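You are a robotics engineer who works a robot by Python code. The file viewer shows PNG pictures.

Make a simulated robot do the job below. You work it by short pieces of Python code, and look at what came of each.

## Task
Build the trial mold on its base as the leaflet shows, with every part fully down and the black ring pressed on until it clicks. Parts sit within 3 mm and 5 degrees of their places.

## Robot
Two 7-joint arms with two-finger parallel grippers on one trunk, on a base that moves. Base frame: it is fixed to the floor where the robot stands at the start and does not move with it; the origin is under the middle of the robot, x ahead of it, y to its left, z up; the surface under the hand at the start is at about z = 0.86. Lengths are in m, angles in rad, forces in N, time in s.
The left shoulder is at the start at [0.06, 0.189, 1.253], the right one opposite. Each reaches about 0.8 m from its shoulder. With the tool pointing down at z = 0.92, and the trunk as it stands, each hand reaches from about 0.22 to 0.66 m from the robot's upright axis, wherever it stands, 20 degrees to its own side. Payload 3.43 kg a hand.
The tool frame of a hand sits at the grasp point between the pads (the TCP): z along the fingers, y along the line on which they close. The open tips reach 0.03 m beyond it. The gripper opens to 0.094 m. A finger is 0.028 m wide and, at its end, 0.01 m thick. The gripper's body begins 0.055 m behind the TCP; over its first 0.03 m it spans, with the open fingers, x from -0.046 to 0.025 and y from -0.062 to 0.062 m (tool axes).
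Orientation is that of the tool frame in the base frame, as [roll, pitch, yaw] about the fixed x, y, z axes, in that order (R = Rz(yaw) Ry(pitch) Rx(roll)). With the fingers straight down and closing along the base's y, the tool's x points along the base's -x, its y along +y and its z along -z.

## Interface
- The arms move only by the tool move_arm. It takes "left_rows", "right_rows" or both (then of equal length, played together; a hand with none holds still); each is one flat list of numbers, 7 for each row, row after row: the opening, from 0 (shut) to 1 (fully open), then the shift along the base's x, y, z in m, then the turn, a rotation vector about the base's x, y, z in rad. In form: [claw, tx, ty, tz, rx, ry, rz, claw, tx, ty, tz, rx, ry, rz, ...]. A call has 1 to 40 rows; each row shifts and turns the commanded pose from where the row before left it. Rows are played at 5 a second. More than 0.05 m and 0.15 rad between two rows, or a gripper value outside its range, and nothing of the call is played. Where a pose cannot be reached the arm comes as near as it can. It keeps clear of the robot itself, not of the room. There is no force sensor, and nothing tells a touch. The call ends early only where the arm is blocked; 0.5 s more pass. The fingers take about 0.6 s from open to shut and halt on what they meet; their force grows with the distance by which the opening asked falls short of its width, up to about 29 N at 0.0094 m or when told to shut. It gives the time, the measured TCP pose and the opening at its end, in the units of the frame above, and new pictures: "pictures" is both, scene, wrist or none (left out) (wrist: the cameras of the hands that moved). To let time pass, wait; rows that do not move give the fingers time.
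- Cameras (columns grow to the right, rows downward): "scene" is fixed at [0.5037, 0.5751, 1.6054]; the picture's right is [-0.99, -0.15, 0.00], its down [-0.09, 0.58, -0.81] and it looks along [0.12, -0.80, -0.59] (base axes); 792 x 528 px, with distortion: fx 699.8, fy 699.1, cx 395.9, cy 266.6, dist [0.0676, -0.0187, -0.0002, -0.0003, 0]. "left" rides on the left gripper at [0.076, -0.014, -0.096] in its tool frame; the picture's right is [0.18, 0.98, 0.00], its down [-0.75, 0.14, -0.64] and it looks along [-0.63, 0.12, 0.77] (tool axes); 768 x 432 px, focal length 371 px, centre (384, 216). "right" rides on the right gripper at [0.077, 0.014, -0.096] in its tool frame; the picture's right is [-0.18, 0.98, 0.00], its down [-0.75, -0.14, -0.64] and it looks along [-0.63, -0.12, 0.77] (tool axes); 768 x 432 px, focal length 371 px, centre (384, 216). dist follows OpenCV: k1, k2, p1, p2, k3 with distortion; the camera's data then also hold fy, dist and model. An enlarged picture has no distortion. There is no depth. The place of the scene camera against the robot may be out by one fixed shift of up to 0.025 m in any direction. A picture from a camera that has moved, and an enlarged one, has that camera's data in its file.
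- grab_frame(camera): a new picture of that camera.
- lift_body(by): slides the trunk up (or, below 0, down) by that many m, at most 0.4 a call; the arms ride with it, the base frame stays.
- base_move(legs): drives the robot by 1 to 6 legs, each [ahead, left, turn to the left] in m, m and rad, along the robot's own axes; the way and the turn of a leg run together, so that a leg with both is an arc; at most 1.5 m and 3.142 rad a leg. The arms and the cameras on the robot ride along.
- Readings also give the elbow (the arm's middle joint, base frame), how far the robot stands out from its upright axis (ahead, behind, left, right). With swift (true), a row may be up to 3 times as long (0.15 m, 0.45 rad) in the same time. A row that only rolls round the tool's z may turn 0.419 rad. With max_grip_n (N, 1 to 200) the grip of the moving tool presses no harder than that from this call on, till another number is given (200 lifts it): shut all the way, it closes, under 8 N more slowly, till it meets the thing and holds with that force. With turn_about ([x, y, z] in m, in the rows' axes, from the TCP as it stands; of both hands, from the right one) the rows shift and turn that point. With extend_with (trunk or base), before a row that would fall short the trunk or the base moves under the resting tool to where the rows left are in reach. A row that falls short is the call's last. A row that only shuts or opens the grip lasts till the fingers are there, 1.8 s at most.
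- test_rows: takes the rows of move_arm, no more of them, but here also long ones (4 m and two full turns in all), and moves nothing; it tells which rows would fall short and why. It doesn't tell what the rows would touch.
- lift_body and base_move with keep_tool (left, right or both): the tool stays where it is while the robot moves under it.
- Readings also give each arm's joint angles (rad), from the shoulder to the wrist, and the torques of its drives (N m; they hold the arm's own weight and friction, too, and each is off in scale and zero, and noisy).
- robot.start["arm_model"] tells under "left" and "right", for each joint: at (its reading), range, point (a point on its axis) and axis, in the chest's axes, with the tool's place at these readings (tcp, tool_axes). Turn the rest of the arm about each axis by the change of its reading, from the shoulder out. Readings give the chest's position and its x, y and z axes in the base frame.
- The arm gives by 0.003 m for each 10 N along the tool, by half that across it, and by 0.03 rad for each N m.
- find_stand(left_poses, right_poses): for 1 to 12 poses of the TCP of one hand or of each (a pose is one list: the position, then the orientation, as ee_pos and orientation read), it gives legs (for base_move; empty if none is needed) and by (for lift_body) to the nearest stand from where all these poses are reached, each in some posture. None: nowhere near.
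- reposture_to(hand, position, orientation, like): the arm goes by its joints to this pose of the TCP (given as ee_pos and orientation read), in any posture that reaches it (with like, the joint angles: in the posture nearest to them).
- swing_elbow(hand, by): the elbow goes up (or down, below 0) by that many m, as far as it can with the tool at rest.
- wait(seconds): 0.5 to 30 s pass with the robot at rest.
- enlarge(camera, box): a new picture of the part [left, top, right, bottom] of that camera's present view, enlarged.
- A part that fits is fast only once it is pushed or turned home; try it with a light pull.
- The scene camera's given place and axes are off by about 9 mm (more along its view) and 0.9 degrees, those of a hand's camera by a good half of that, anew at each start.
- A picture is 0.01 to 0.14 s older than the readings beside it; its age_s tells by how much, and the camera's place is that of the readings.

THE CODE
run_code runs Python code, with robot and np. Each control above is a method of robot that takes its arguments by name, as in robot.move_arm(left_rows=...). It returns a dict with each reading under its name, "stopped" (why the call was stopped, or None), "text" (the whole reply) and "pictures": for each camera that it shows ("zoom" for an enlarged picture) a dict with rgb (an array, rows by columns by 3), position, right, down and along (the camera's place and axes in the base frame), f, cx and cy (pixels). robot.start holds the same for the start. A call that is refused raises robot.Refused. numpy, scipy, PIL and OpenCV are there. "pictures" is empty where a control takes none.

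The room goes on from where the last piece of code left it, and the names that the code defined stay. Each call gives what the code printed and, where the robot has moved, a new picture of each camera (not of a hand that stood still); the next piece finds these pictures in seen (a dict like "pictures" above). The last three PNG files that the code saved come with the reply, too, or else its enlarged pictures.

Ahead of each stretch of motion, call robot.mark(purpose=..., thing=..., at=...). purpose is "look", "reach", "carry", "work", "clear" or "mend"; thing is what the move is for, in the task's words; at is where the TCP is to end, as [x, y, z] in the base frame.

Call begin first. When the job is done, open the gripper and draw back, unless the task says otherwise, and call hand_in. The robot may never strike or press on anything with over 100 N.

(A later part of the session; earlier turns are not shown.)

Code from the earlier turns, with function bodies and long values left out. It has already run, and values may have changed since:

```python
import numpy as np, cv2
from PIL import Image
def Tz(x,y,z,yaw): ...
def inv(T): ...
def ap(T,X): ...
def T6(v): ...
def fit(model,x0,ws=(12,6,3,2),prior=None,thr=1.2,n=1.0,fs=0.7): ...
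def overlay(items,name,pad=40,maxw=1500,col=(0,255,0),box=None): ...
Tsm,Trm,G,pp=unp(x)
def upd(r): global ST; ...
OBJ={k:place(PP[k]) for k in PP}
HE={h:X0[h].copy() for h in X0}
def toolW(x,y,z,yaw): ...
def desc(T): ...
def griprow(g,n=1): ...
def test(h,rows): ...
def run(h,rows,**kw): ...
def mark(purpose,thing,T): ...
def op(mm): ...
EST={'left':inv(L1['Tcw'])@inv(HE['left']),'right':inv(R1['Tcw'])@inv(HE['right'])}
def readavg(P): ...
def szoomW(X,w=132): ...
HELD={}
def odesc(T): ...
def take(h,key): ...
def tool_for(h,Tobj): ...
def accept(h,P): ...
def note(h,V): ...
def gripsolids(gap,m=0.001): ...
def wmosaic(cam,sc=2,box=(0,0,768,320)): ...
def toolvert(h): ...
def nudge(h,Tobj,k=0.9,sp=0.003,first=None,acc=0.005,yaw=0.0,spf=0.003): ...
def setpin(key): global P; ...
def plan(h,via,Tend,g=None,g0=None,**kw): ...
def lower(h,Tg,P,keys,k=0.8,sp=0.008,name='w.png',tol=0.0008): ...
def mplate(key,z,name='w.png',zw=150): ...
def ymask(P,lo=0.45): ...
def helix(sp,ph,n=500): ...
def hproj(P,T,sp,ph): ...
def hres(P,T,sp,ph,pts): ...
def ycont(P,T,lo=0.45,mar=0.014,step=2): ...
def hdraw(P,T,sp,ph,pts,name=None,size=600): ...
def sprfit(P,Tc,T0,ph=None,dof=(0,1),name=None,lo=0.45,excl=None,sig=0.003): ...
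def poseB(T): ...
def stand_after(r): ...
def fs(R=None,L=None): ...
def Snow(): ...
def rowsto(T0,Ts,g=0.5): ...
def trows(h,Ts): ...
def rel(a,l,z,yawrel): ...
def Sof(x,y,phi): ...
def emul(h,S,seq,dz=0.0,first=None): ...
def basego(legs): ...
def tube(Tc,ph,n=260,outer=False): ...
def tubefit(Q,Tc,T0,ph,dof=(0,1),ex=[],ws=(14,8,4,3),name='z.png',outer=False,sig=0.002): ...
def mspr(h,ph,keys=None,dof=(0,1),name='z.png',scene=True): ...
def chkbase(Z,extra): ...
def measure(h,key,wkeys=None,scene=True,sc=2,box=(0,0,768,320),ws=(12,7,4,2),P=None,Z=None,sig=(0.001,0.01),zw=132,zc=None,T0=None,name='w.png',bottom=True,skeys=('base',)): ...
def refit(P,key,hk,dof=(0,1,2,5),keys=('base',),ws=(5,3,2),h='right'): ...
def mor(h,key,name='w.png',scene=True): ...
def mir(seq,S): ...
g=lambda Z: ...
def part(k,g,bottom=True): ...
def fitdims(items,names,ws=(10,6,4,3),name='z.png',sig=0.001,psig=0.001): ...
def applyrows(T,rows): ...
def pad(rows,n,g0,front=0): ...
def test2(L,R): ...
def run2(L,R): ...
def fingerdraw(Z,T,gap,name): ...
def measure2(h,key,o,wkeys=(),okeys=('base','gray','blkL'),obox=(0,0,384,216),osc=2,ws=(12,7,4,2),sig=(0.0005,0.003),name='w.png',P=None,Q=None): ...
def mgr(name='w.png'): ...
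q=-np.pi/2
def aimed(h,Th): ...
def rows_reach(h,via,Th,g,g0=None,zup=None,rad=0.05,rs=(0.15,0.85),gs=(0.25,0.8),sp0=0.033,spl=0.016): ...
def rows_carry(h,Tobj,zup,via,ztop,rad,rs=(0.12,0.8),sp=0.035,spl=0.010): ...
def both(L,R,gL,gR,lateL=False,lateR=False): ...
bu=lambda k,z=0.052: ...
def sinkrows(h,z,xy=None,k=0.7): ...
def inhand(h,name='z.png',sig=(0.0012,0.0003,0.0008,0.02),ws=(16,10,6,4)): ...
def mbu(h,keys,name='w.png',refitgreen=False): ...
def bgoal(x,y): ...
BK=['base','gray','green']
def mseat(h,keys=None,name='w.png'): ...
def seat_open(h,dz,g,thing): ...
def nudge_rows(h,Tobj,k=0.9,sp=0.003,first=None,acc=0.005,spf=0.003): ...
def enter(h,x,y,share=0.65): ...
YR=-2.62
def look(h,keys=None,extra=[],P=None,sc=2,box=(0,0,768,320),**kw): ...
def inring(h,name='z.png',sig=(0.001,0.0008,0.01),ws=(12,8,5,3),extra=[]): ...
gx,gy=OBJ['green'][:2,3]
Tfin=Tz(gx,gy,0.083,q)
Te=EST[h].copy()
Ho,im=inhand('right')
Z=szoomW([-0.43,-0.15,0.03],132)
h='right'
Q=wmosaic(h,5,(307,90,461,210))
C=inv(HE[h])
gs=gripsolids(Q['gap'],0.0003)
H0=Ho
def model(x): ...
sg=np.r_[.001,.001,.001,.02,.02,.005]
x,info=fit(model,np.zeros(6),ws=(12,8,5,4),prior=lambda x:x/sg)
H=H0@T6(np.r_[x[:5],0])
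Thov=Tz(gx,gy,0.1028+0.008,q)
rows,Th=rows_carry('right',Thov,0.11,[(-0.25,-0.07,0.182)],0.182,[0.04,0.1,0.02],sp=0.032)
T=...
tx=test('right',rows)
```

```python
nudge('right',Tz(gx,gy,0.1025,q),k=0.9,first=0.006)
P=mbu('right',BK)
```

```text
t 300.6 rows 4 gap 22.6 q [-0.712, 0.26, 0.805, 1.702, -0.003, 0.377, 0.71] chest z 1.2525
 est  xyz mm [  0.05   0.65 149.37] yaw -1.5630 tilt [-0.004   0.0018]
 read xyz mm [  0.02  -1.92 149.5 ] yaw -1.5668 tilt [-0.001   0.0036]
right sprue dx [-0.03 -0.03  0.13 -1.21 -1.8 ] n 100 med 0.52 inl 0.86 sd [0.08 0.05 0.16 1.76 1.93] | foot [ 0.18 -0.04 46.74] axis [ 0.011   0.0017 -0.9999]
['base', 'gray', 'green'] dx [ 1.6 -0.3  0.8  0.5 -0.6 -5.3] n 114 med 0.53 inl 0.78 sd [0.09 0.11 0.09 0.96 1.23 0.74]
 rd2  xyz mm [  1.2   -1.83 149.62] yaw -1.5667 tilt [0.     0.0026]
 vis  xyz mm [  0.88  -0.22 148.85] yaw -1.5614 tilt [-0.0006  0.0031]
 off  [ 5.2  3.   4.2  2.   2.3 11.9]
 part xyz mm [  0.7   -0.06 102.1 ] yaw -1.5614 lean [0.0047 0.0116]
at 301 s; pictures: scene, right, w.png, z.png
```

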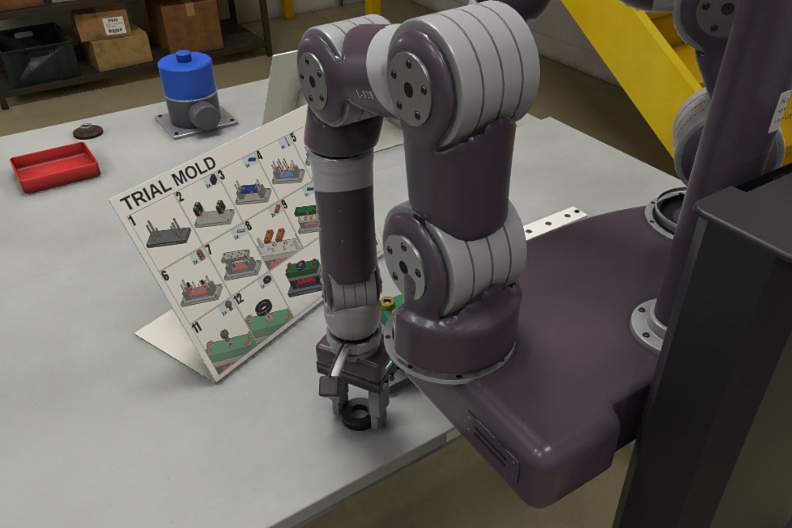

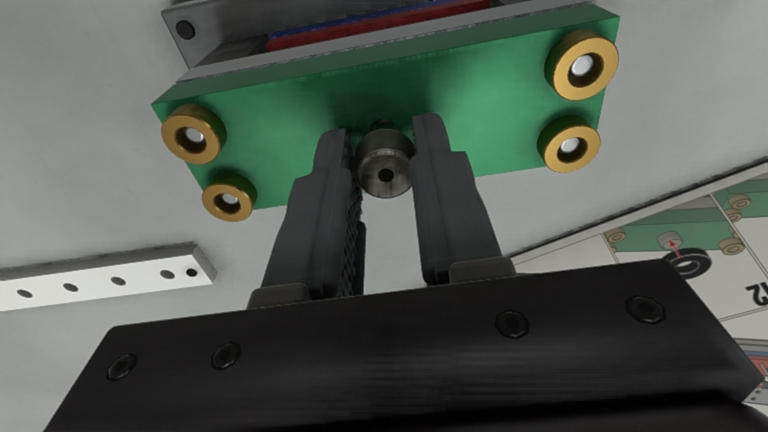

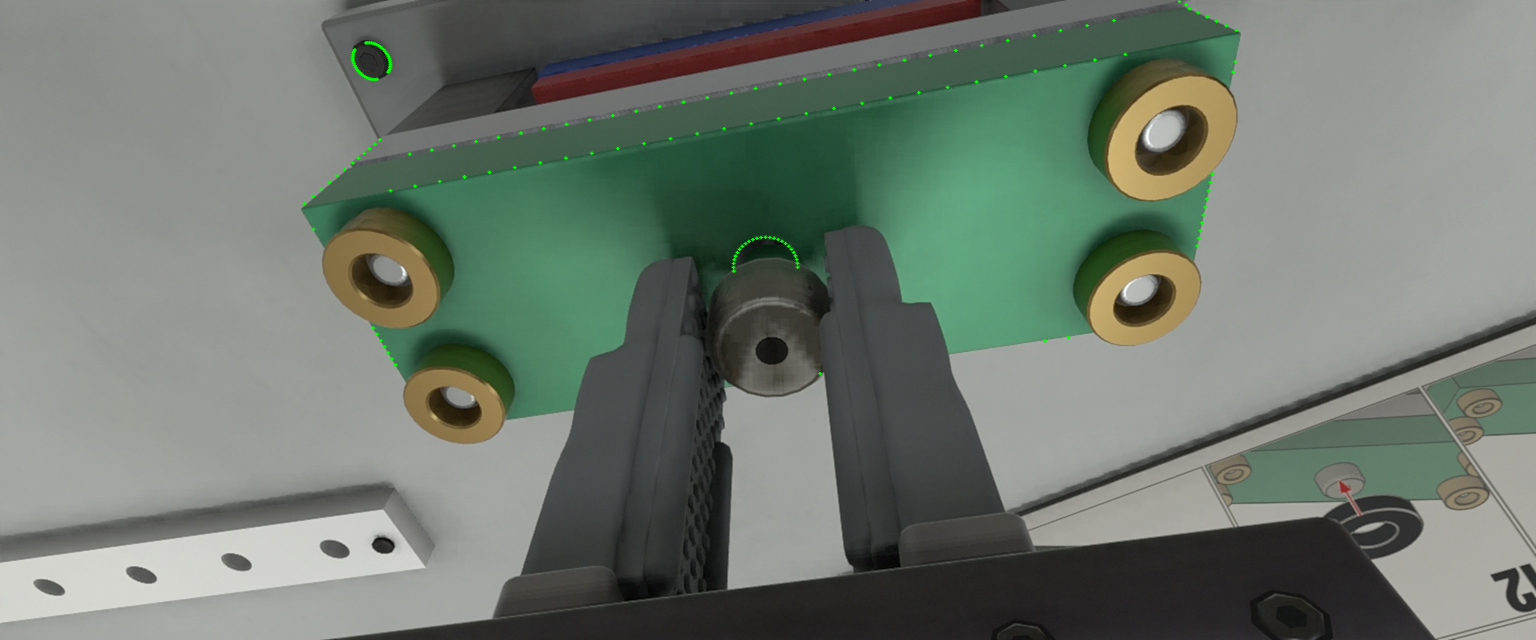

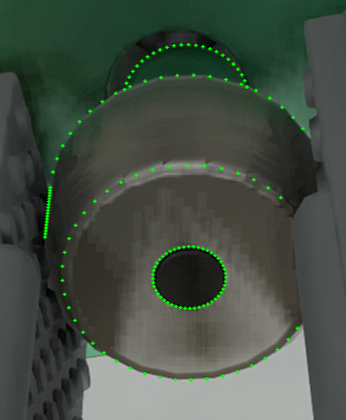

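```python
nudge('right',Tz(gx,gy,0.0868,q),k=0.7,first=0.002,sp=0.004)
print(ST['right_joint torques'])
G['zbot']=0
P=mbu('right',BK)
```

```text
t 301.8 rows 5 gap 22.6 q [-0.71, 0.295, 0.826, 1.688, -0.003, 0.333, 0.709] chest z 1.2524
 est  xyz mm [  0.26   0.15 133.54] yaw -1.5614 tilt [-0.0006  0.0031]
 read xyz mm [ -0.57  -0.33 132.6 ] yaw -1.5668 tilt [-0.002   0.0026]
[-0.87, -14.74, -7.3, -1.37, -0.06, -0.02, -0.09]
right sprue dx [-0.02 -0.03  0.08 -1.64 -0.84] n 84 med 0.48 inl 0.89 sd [0.14 0.11 0.16 3.85 4.7 ] | foot [ 0.21 -0.07 46.66] axis [ 0.0119  0.0033 -0.9999]
['base', 'gray', 'green'] dx [ 1.9 -0.1 -0.2  1.6 -3.  -2.8] n 100 med 0.36 inl 0.86 sd [0.06 0.15 0.09 1.37 1.12 0.73]
 rd2  xyz mm [ -0.19  -0.81 132.84] yaw -1.5672 tilt [-0.002   0.0025]
 vis  xyz mm [ -0.35   1.09 133.03] yaw -1.5644 tilt [-0.005   0.0041]
 off  [ 4.6  4.   3.7 -2.5  3.4  8.9]
 part xyz mm [-0.61  1.07 86.36] yaw -1.5644 lean [0.0074 0.0169]
at 302 s; pictures: scene, right, w.png, z.png
```

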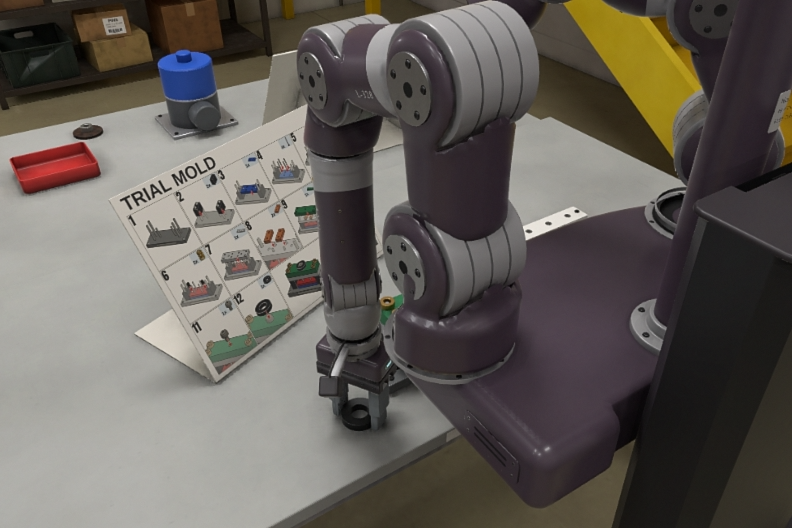

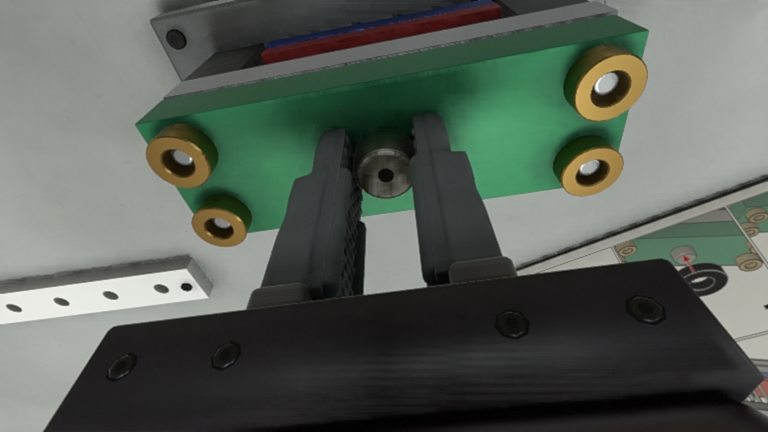

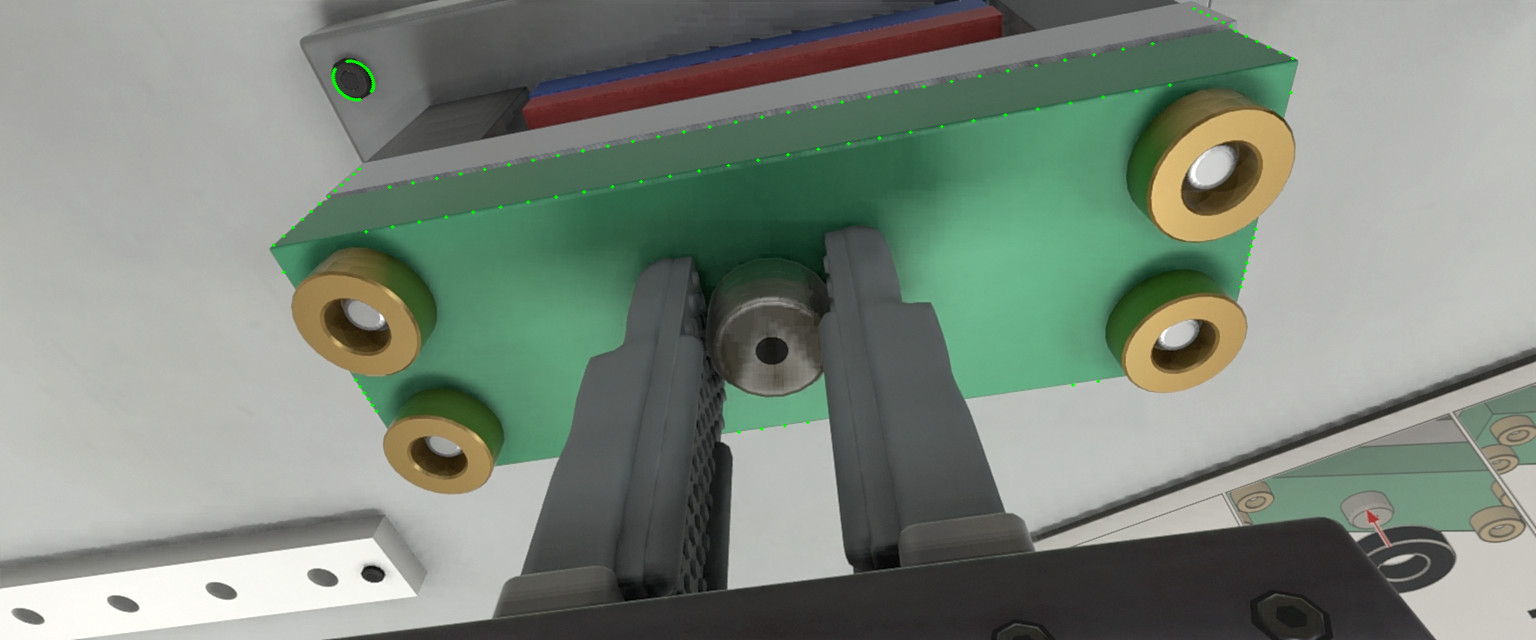

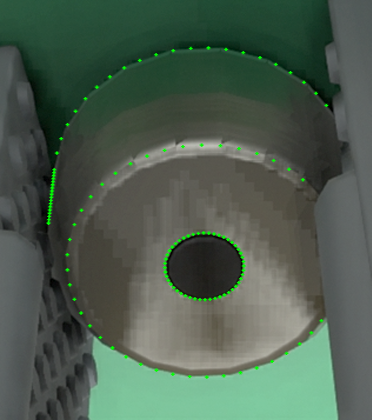

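```python
seat_open('right',0,op(38),'sprue bush')
HELD.pop('right'); OBJ['sprue']=Tz(gx,gy,0.083,0)
P=look('right',keys=BK,cal=False); accept('right',P)
OBJ['sprue']=refit(P,'sprue',None,dof=(0,1,2),keys=BK,h='right',ws=(12,8,5,3))
P=look('right',keys=BK+['sprue'],cal=False,P=P)
```

```text
t 302.3 rows 1 gap 37.9 q [-0.709, 0.295, 0.826, 1.686, 0.0, 0.333, 0.703] chest z 1.2524
 est  xyz mm [ -0.35   1.09 133.03] yaw -1.5644 tilt [-0.005   0.0041]
 read xyz mm [ -0.91  -0.56 132.6 ] yaw -1.5668 tilt [-0.001   0.0026]
['base', 'gray', 'green'] dx [ 1.5 -0.8  0.  -1.1 -3.2 -0.4] n 96 med 0.61 inl 0.71 sd [0.07 0.17 0.1  1.47 1.24 0.95]
 rd2  xyz mm [ -0.5   -1.   132.86] yaw -1.5672 tilt [-0.001   0.0022]
 vis  xyz mm [ -1.27   0.46 132.85] yaw -1.5668 tilt [-0.0042  0.0011]
[-0.22 -0.11 -0.06 -0.9  -3.5   0.6   0.   -0.   -0.23 -0.18 -0.07] med 0.58 [0.08 0.17 0.08 1.55 1.4  0.85 0.2  0.2  0.14 0.18 0.29]
sprue xyz mm [-0.42  0.28 82.93] yaw 0.0000 lean [0. 0.]
['base', 'gray', 'green', 'sprue'] dx [ 1.1 -0.9  0.  -2.3 -2.7 -1.1] n 200 med 0.59 inl 0.80 sd [0.07 0.04 0.08 0.59 1.23 0.76]
 rd2  xyz mm [ -0.5   -1.   132.86] yaw -1.5672 tilt [-0.001   0.0022]
 vis  xyz mm [ -1.39   0.12 132.84] yaw -1.5661 tilt [-0.0037 -0.0001]
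at 302 s; pictures: scene, right, w.png
```

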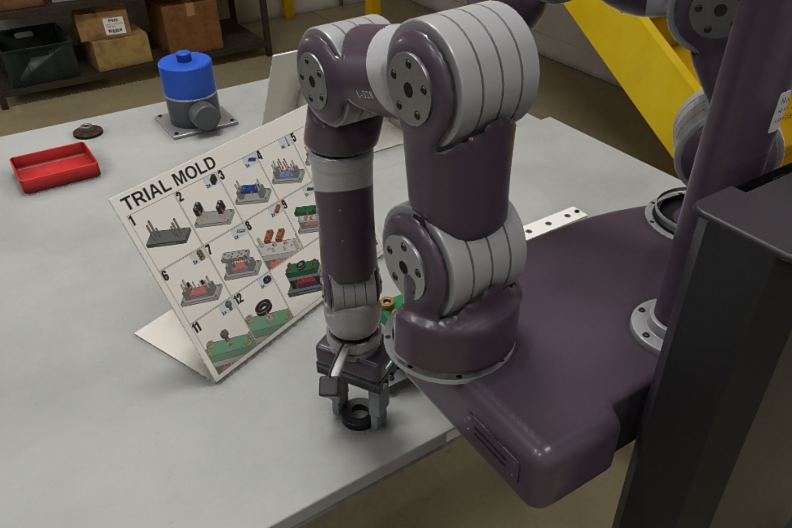

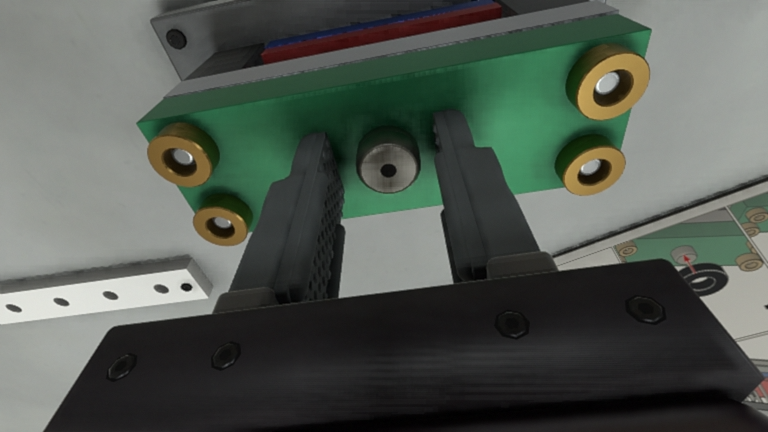

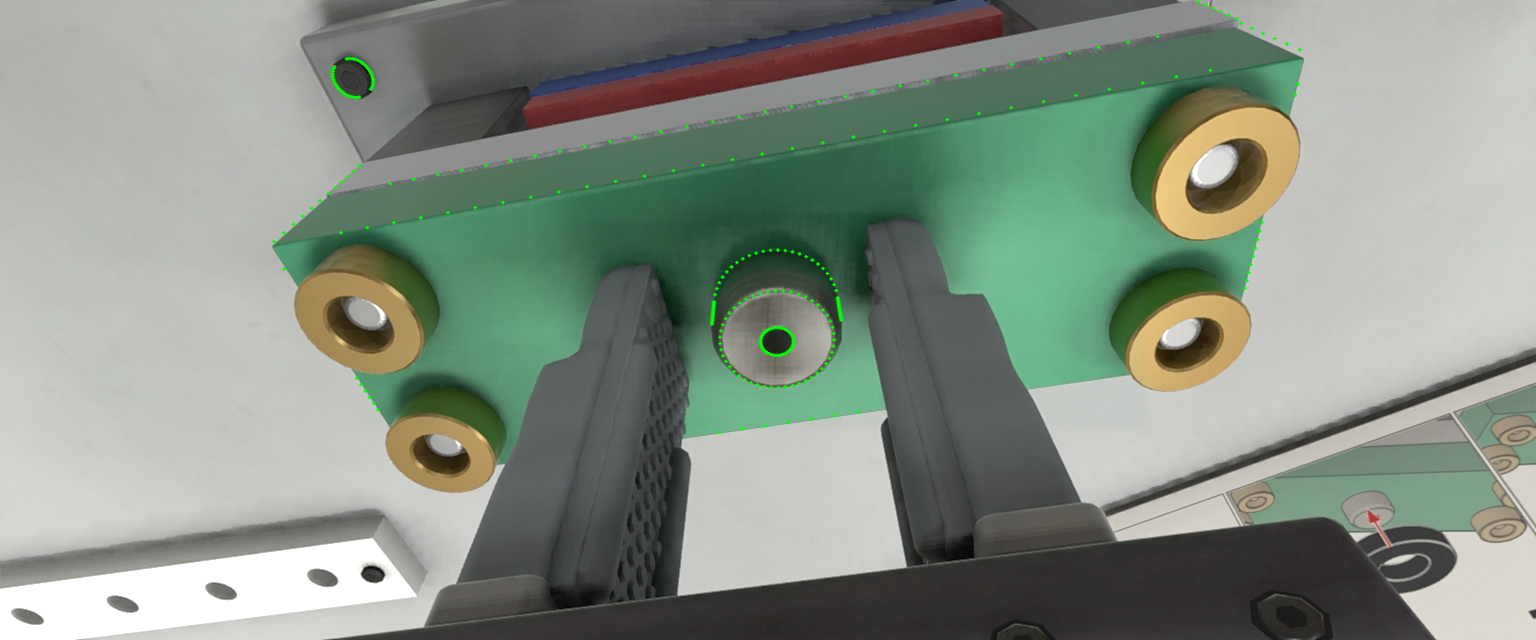

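```python
OBJ['green']=refit(P,'green',None,dof=(0,1,2,5),keys=['base','gray'],h='right',ws=(12,8,5,3))
OBJ['sprue']=refit(P,'sprue',None,dof=(0,1,2),keys=BK,h='right',ws=(12,8,5,3))
P=look('right',keys=BK+['sprue'],cal=False,P=P); accept('right',P)
for c in [(-0.16,0,0.25,q),(-0.19,-0.02,0.27,q),(-0.2,0.0,0.25,q+0.4),(-0.2,0.03,0.27,q+0.6),(-0.2,0.05,0.24,q+0.5),(-0.18,0.05,0.22,q+0.3)]:
    C=inv(toolW(*c)@HE['right']); X=ap(C,np.array([[0,0,0.11]]))[0]; print(c,(384+371*X[0]/X[2]).round(),(216+371*X[1]/X[2]).round(),X[2].round(3))
print(HELD['left'][1].round(4))
```

```text
[-0.11  0.09 -0.53 -1.64  0.28 -0.36 -0.   -0.    0.28 -0.77  0.37 -3.91] med 0.26 [0.11 0.29 0.24 2.2  1.43 0.9  0.2  0.2  0.14 0.08 0.24 0.84]
green xyz mm [ 0.1  -0.3  80.97] yaw -0.0018 lean [0. 0.]
[-0.11  0.09 -0.52 -1.57  0.24 -0.33 -0.    0.    0.12 -0.15  0.43] med 0.36 [0.06 0.15 0.07 1.38 1.09 0.64 0.2  0.2  0.13 0.17 0.29]
sprue xyz mm [-0.3   0.13 83.36] yaw 0.0000 lean [0. 0.]
['base', 'gray', 'green', 'sprue'] dx [ 1.  -0.8 -0.5 -3.5 -2.  -1.3] n 206 med 0.38 inl 0.91 sd [0.05 0.04 0.07 0.56 1.04 0.46]
 rd2  xyz mm [ -0.5   -1.   132.86] yaw -1.5672 tilt [-0.001   0.0022]
 vis  xyz mm [ -1.28   0.01 133.34] yaw -1.5659 tilt [-0.003  -0.0013]
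(-0.16, 0, 0.25, -1.5707963267948966) 662.0 9.0 0.21
(-0.19, -0.02, 0.27, -1.5707963267948966) 709.0 -49.0 0.209
(-0.2, 0.0, 0.25, -1.1707963267948966) 667.0 126.0 0.256
(-0.2, 0.03, 0.27, -0.9707963267948966) 586.0 187.0 0.313
(-0.2, 0.05, 0.24, -1.0707963267948966) 606.0 211.0 0.291
(-0.18, 0.05, 0.22, -1.2707963267948965) 640.0 184.0 0.251
[[ 0.8653  0.5012 -0.0052  0.0008]
 [ 0.5011 -0.8653 -0.0128 -0.0001]
 [-0.0109  0.0085 -0.9999  0.0314]
 [ 0.      0.      0.      1.    ]]
at 302 s; pictures: w.png
```

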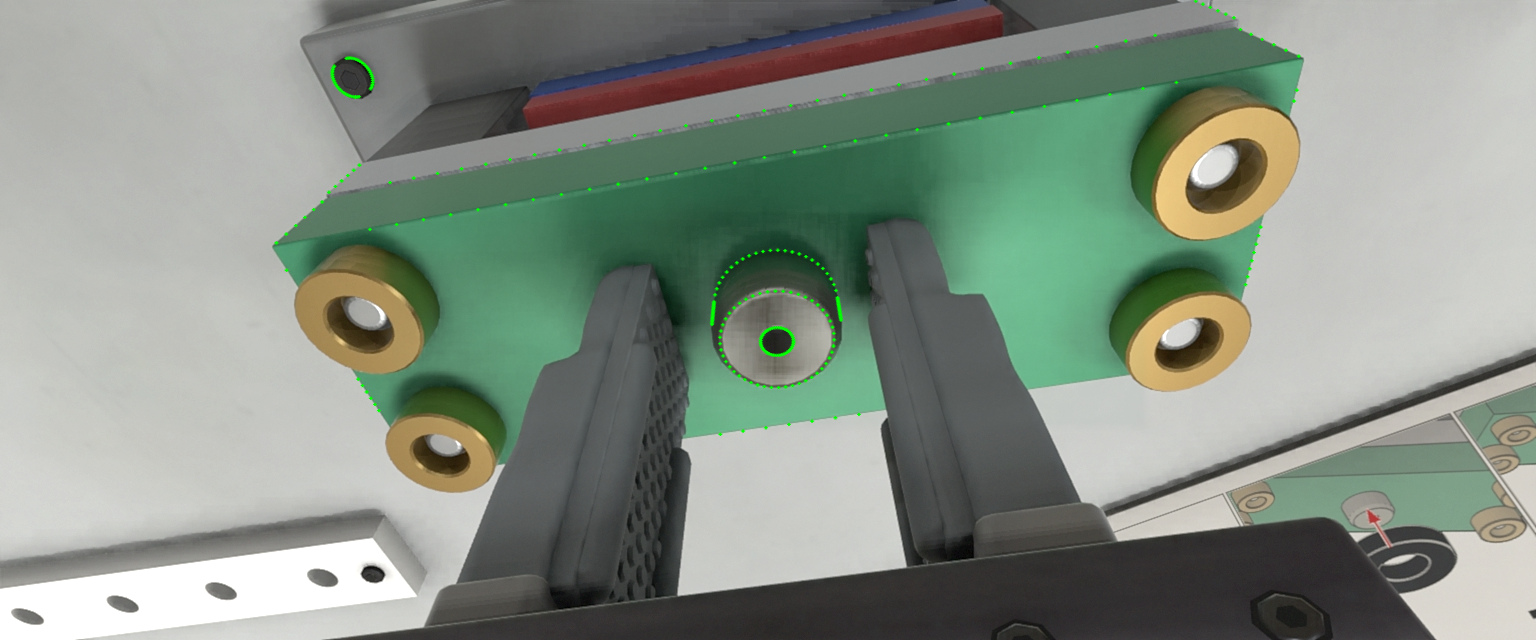

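```python
for c in [(-0.2,0.03,0.19,q+0.3),(-0.21,0.02,0.2,q+0.35),(-0.22,0.01,0.2,q+0.4)]:
    C=inv(toolW(*c)@HE['right']); X=ap(C,np.array([[0,0,0.11]]))[0]; print(c,(384+371*X[0]/X[2]).round(),(216+371*X[1]/X[2]).round(),X[2].round(3))
TR=toolW(-0.21,0.02,0.2,q+0.35); e=EST['right'][:3,3]
R=plan('right',[(e[0],e[1],0.195)],TR,g=op(60),rad=0.035,rs=(0.3,1),gs=(0.3,0.9),speeds=[0.025,0.04])
toolvert('left'); HELD['left'][1][:3,3]=[0.0008,-0.0001,0.0314]
sx,sy=OBJ['sprue'][:2,3]
Thov=Tz(sx,sy,0.115+0.008,YR); TfinL=Tz(sx,sy,0.1028,YR)
L,ThL=rows_carry('left',Thov,0.178,[],0.178,[0.05,0.02],sp=0.03)
L,R=both(L,R,0,op(60),lateL=True)
Tl=EST['left'].copy(); Tr=EST['right'].copy()
for i in range(len(L)):
    Tl=applyrows(Tl,L[i:i+1]); Tr=applyrows(Tr,R[i:i+1]); print(i,(Tl[:3,3]*1000).round(1),L[i,0],(Tr[:3,3]*1000).round(1),round(R[i,0],2),round(np.linalg.norm(Tl[:2,3]-Tr[:2,3]),3))
```

```text
(-0.2, 0.03, 0.19, -1.2707963267948965) 719.0 189.0 0.216
(-0.21, 0.02, 0.2, -1.2207963267948965) 720.0 181.0 0.225
(-0.22, 0.01, 0.2, -1.1707963267948966) 733.0 185.0 0.227
15 every row is in reach
0 [169.2  62.8  38.2] 0.0 [ -1.3   0.  143.9] 0.4 0.182
1 [169.2  62.8  55.2] 0.0 [ -1.8   0.1 167.9] 0.4 0.182
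2 [169.2  62.8  76.2] 0.0 [-17.6   1.6 191.9] 0.4 0.197
3 [169.2  62.8  97.2] 0.0 [-54.9   5.1 196.3] 0.4 0.231
4 [169.2  62.8 118.2] 0.0 [-93.9   8.9 197.2] 0.5 0.269
5 [168.5  62.5 139.5] 0.0 [-132.9   12.6  198.2] 0.57 0.306
6 [160.9  59.8 161.2] 0.0 [-171.7   16.3  199.1] 0.64 0.335
7 [140.6  52.5 175.6] 0.0 [-199.4   19.   199.7] 0.64 0.342
8 [113.1  42.7 178. ] 0.0 [-210.   20.  200.] 0.64 0.324
9 [ 84.9  32.6 178. ] 0.0 [-210.   20.  200.] 0.64 0.295
10 [ 56.6  22.4 178. ] 0.0 [-210.   20.  200.] 0.64 0.267
11 [ 28.3  12.3 178. ] 0.0 [-210.   20.  200.] 0.64 0.238
12 [  5.    4.  174.8] 0.0 [-210.   20.  200.] 0.64 0.216
13 [ -1.4   1.7 161.5] 0.0 [-210.   20.  200.] 0.64 0.209
14 [ -1.5   1.6 154.6] 0.0 [-210.   20.  200.] 0.64 0.209
at 302 s; pictures: scene
```

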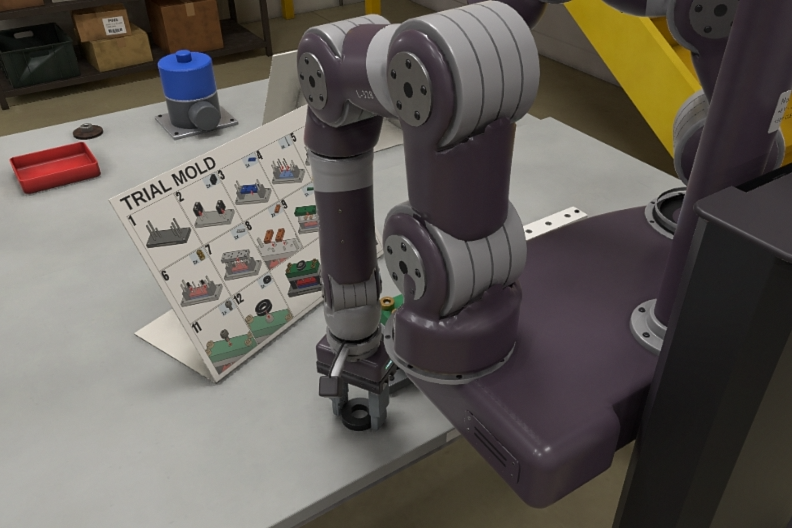

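```python
mark('carry','black ring',tool_for('left',TfinL)); run2(L,R); EST['left']=ThL.copy()
assert ST['left_finger_gap']>0.045
def mring(name='w.png',keys=None,ws=(12,8,5,3)):
    h='left'; Ho,im=inring(h,None,sig=(0.0006,0.0006,0.01),ws=ws); P=wmosaic(h,2,(0,0,768,320))
    ex=[(inv(HE[h])@Ho,s) for s in part('ring',G)[1]]
    P=look(h,keys=keys or BK,extra=ex,cal=False,P=P,name=name); P['Ho']=Ho
    Image.fromarray(im).save('z.png'); note(h,P['V']); accept(h,P); print(' part',odesc(P['V']@Ho),ST[h+'_joint torques']); return P
P=mring()
```

```text
left gap 50.5 [-0.579, 0.417, 0.443, 2.073, -0.005, 0.206, -0.461]
 est  xyz mm [ -1.45   1.64 154.57] yaw -2.6139 tilt [0.0042 0.    ]
 read xyz mm [ -0.16  -1.37 155.8 ] yaw -2.6188 tilt [ 0.001  -0.0006]
right gap 60.0 [-0.019, -0.065, 0.759, 2.155, -0.005, 0.293, -0.326]
 est  xyz mm [-210.   20.  200.] yaw -1.2208 tilt [0. 0.]
 read xyz mm [-211.46   18.49  200.  ] yaw -1.2238 tilt [0.0036 0.0019]
t 306.1 stopped None
left ring dx [ 0.03  0.01 -0.06 11.56  5.95] n 86 med 0.29 inl 0.87 sd [0.08 0.04 0.11 3.76 2.89] | foot [ 0.77 -0.09 31.46] axis [-0.0059 -0.0116 -0.9999]
['base', 'gray', 'green'] dx [-0.3 -0.4  0.1  0.8 -0.5 -1. ] n 22 med 0.15 inl 1.00 sd [0.19 0.16 0.27 1.84 1.87 1.46]
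 rd2  xyz mm [  0.99  -2.18 156.14] yaw -2.6180 tilt [ 0.0007 -0.0016]
 vis  xyz mm [  0.52  -1.98 156.02] yaw -2.6170 tilt [ 0.0011 -0.0008]
 off  [ 3.1  0.7 -0.1  1.9  0.1  4. ]
 part xyz mm [  1.17  -1.49 124.56] yaw -2.6169 lean [-0.0117  0.0059] [-0.12, -8.5, -6.73, -2.33, 0.11, 0.03, -0.01]
at 306 s; pictures: scene, right, left, w.png, z.png
```

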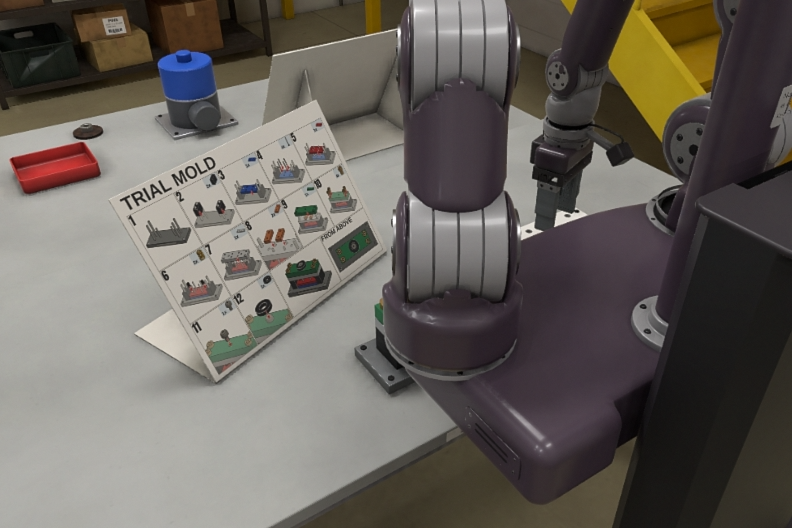

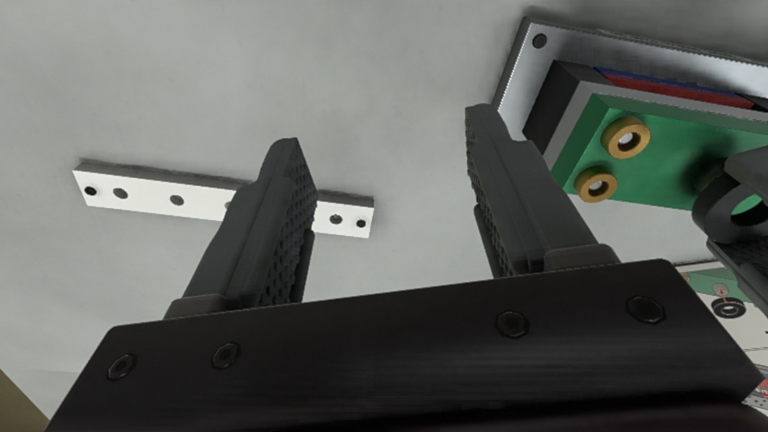

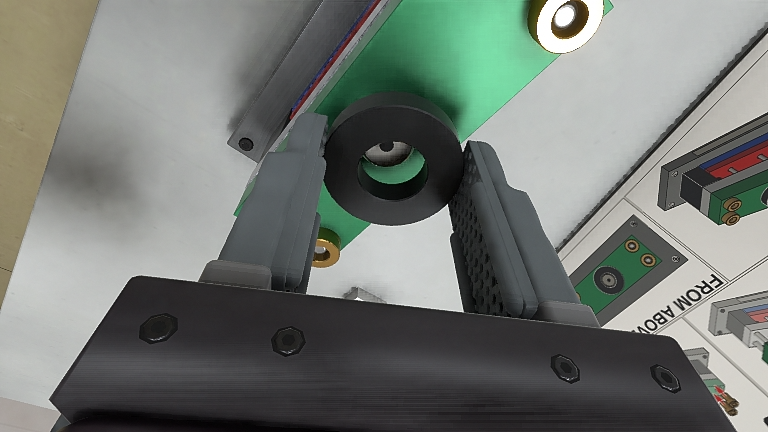

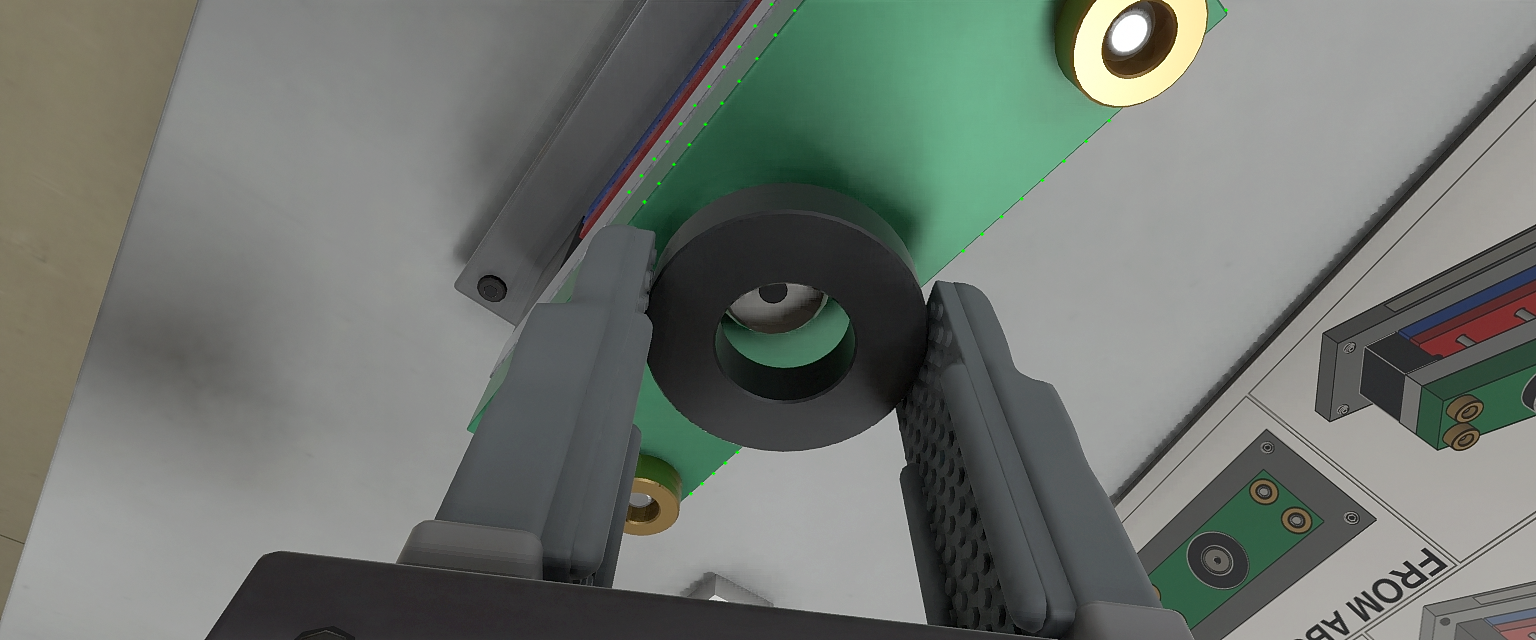

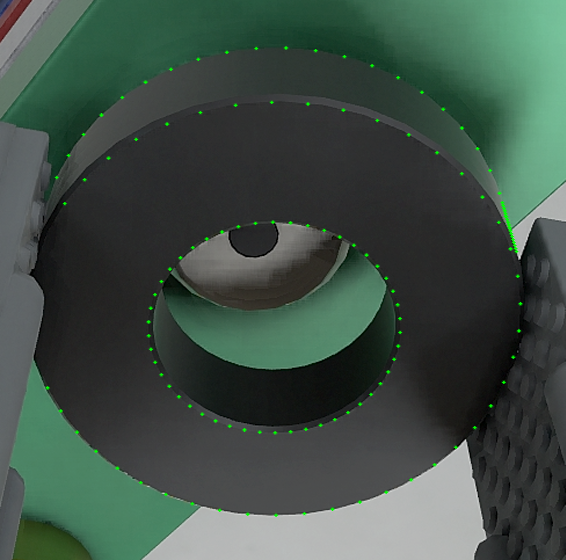

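```python
def mring2(ws=(10,6,4,3)):
    h='left'; Ho,im=inring(h,None,sig=(0.0006,0.0006,0.01),ws=(8,5,3)); P=wmosaic(h,3,(200,0,640,280)); gs=gripsolids(P['gap'],0.0005)
    Q=wmosaic('right',4,(576,60,768,260)); V0=readavg(P); VR=readavg(Q)
    rs=[('b',(-0.027,-0.027,0),(0.027,0.027,0.0123),[(0,0,0.0126)])]
    H=G['zH']; prs=[('c',0,0,H,G['zi'],'all'),('c',0,0,H,G['zt'],'all')]
    gH=G['gH']; prg=[('s',(-.088,-.029,gH),(.088,-.029,gH),60),('s',(-.088,.029,gH),(.088,.029,gH),60),('s',(-.088,-.029,gH),(-.088,.029,gH),30),('s',(.088,-.029,gH),(.088,.029,gH),30),('s',(-.088,.029,0),(.088,.029,0),40)]
    bus=[(OBJ[k],('y',0,0,0.0125,0.0195,0.031)) for k in OBJ if k[:2]=='bu']
    prr,sor=part('ring',G); gr=gripsolids(Q['gap'],0.001)
    def model(x):
        T=V0@T6(x[:6]); C=inv(T@HE[h]); Tg=OBJ['green']@T6(np.r_[x[12:14],0,0,0,x[14]]); Sp=OBJ['sprue']@T6(np.r_[x[15:17],0,0,0,0]); TRr=VR@T6(x[6:12]); CR=inv(TRr@HE['right'])
        so=[(T,s) for s in gs]+bus
        a=[(C@A,s) for A,s in so+[(T@Ho,s) for s in rs]]; b=[(CR@A,s) for A,s in so+[(T@Ho,s) for s in sor]+[(TRr,s) for s in gr]]
        ba=[(OBJ[k],s) for k in ('green','gray','blkL','blkR') for s in part(k,G)[1]]
        return [(P,C@Tg,prg,a),(P,C@Sp,prs,a),(P,C@OBJ['base'],part('base',G)[0],a+[(C@A,s) for A,s in ba]),
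                (Q,CR@Tg,prg,b),(Q,CR@T@Ho,prr,b),(Q,CR@OBJ['base'],part('base',G)[0],b+[(CR@A,s) for A,s in ba])]
    sg=np.r_[[.002]*3,[.004]*3,[.003]*3,[.005]*3,.0004,.0004,.003,.0003,.0003]
    x,info=fit(model,np.zeros(17),ws=ws,prior=lambda x:x/sg*0.7); print((x*1000).round(2),'n',info['n'],'med %.2f inl %.2f'%(info['med'],info['inl']))
    m=model(x); overlay(m[:3],'w.png',box=(0,0,1320,840),maxw=1100); overlay(m[3:],'z.png',box=(0,0,768,800),maxw=768)
    V=V0@T6(x[:6]); Sp=OBJ['sprue']@T6(np.r_[x[15:17],0,0,0,0]); P['V']=V; P['Ho']=Ho; accept(h,P); P['Sp']=Sp
    print('tool',desc(V)); print('ring',odesc(V@Ho)); print('sprue',odesc(Sp),ST['left_joint torques']); return P
P=mring2()
```

```text
left ring dx [-0.01  0.01 -0.    2.17  0.57] n 86 med 0.31 inl 0.86 sd [0.08 0.04 0.11 3.73 2.89] | foot [ 0.77 -0.07 31.46] axis [-0.0065 -0.0137 -0.9999]
[ 0.49 -0.41  0.22 -1.82 -6.28  0.17  1.55 -0.24 -1.46  2.22 -4.81 -0.26 -0.18  0.17 -0.13  0.19 -0.12] n 237 med 0.16 inl 0.95
tool xyz mm [  1.21  -1.58 155.93] yaw -2.6182 tilt [-0.004  0.003]
ring xyz mm [  1.75  -1.26 124.46] yaw -2.6181 lean [-0.0095  0.0127]
sprue xyz mm [-0.1   0.02 83.36] yaw 0.0000 lean [0. 0.] [-0.12, -8.5, -6.73, -2.33, 0.11, 0.03, -0.01]
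at 306 s; pictures: w.png, z.png
```

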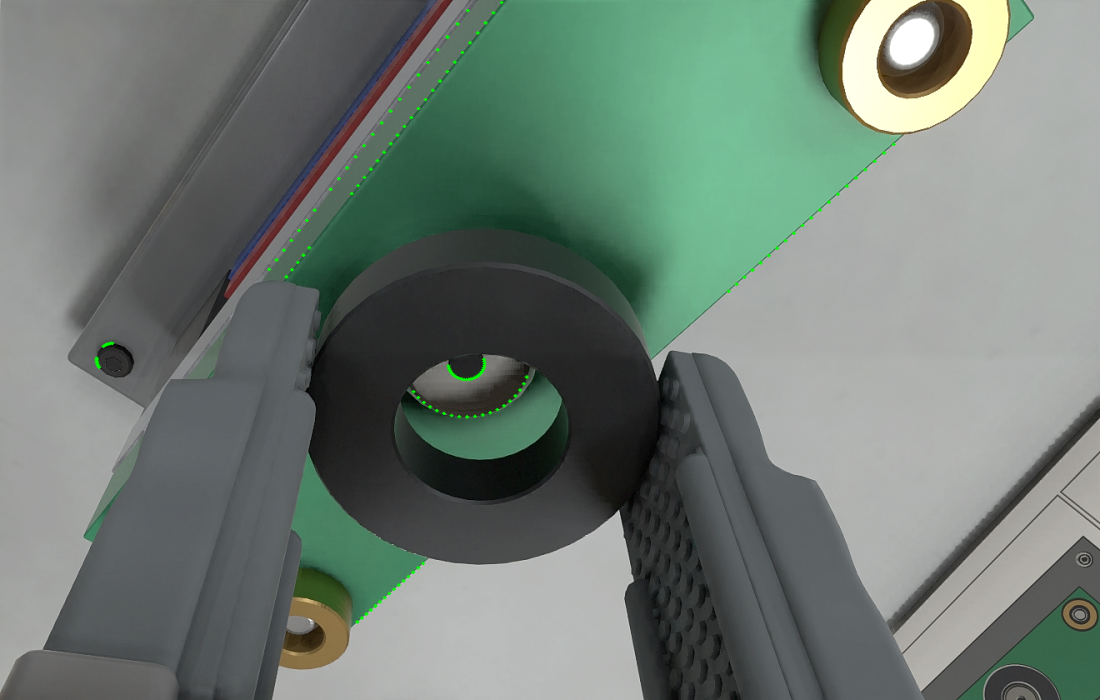

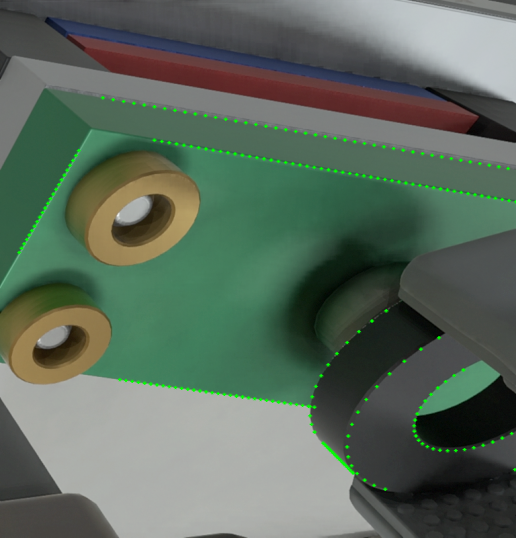

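```python
OBJ['sprue']=P['Sp']; sx,sy=OBJ['sprue'][:2,3]
nudge('left',Tz(sx,sy,0.1135,YR),k=0.9,first=0.006)
P=mring2()
```

```text
t 307.2 rows 4 gap 50.5 q [-0.59, 0.449, 0.463, 2.059, -0.005, 0.173, -0.449] chest z 1.2571
 est  xyz mm [ -0.46  -0.43 144.97] yaw -2.6182 tilt [-0.004  0.003]
 read xyz mm [ -1.2    0.63 144.5 ] yaw -2.6188 tilt [ 0.001  -0.0006]
left ring dx [-0.1   0.01  0.13  0.87  2.55] n 85 med 0.32 inl 0.96 sd [0.08 0.04 0.11 3.57 2.89] | foot [ 0.87 -0.07 31.34] axis [-0.0091 -0.0146 -0.9999]
[ 0.55 -0.74  0.26 -2.31 -5.85  0.51  0.57 -0.09 -1.25 -0.75 -1.46 -0.43  0.08 -0.08  0.23 -0.04  0.02] n 245 med 0.23 inl 0.92
tool xyz mm [ -0.84   0.45 143.79] yaw -2.6180 tilt [-0.0042  0.0034]
ring xyz mm [ -0.23   0.81 112.45] yaw -2.6179 lean [-0.0118  0.0123]
sprue xyz mm [-0.15  0.04 83.36] yaw 0.0000 lean [0. 0.] [-0.26, -9.19, -6.22, -1.68, 0.14, 0.01, 0.02]
at 307 s; pictures: scene, left, w.png, z.png
```

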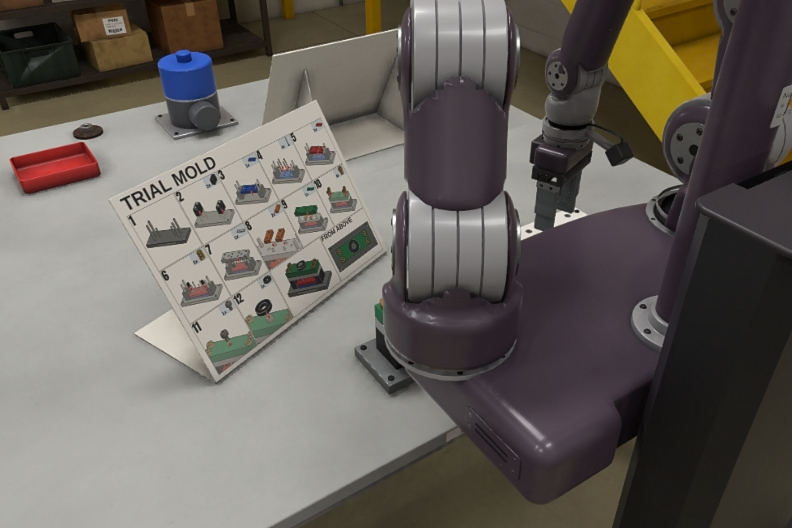

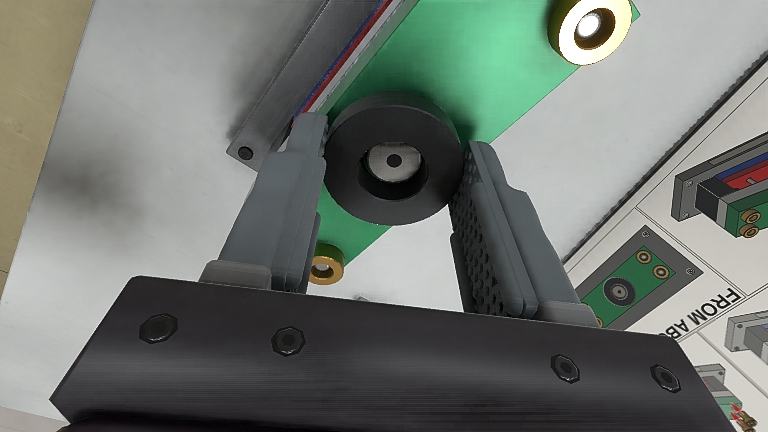

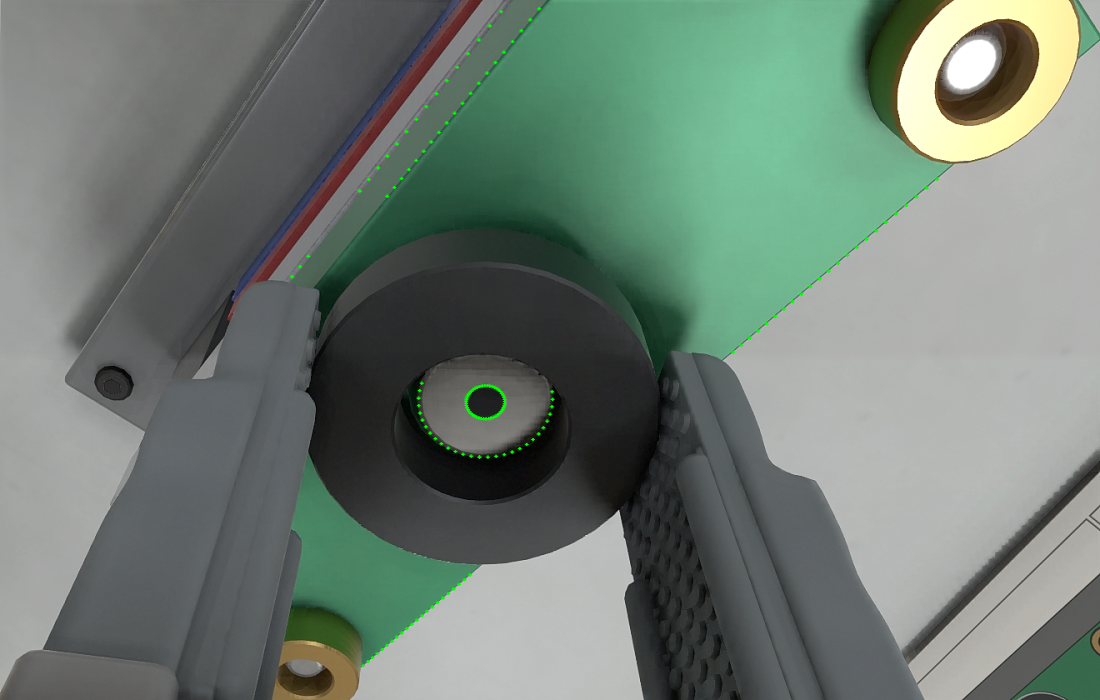

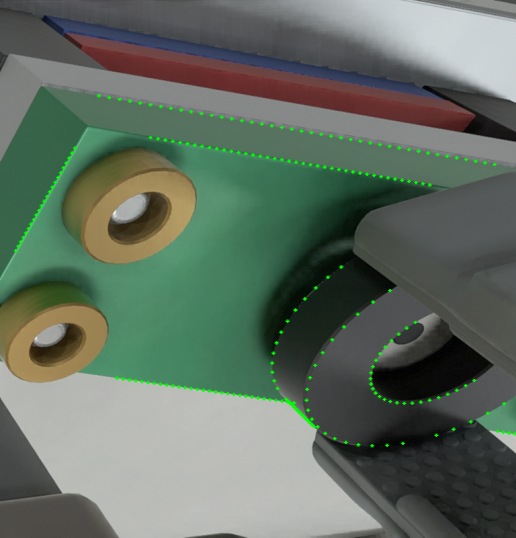

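```python
mark('work','black ring',tool_for('left',TfinL))
nudge('left',Tz(sx,sy,0.1028,YR),k=0.7,first=0.002,sp=0.003)
P=mring2()
```

```text
t 308.2 rows 4 gap 50.5 q [-0.586, 0.475, 0.473, 2.042, 0.016, 0.154, -0.473] chest z 1.2572
 est  xyz mm [ -0.76  -0.11 134.14] yaw -2.6180 tilt [-0.0042  0.0034]
 read xyz mm [ -2.26  -0.57 135.1 ] yaw -2.6178 tilt [0.0036 0.0009]
left ring dx [ 0.02 -0.   -0.   -1.45 -0.59] n 83 med 0.27 inl 0.94 sd [0.07 0.04 0.11 3.63 2.93] | foot [ 0.85 -0.07 31.34] axis [-0.0085 -0.0132 -0.9999]
[ 0.42 -0.28 -0.27  5.21  3.13 -0.32 -0.75 -0.79 -0.79 -9.15  6.07 -2.2   0.32  0.03 -1.15 -0.18 -0.02] n 250 med 0.17 inl 0.89
tool xyz mm [ -0.33  -0.84 135.25] yaw -2.6173 tilt [0.0096 0.001 ]
ring xyz mm [  0.33  -0.05 103.92] yaw -2.6173 lean [-0.0129 -0.0024]
sprue xyz mm [-0.28 -0.   83.36] yaw 0.0000 lean [0. 0.] [-0.6, -7.71, -5.75, -1.89, -0.43, -0.07, 0.4]
at 308 s; pictures: scene, left, w.png, z.png
```

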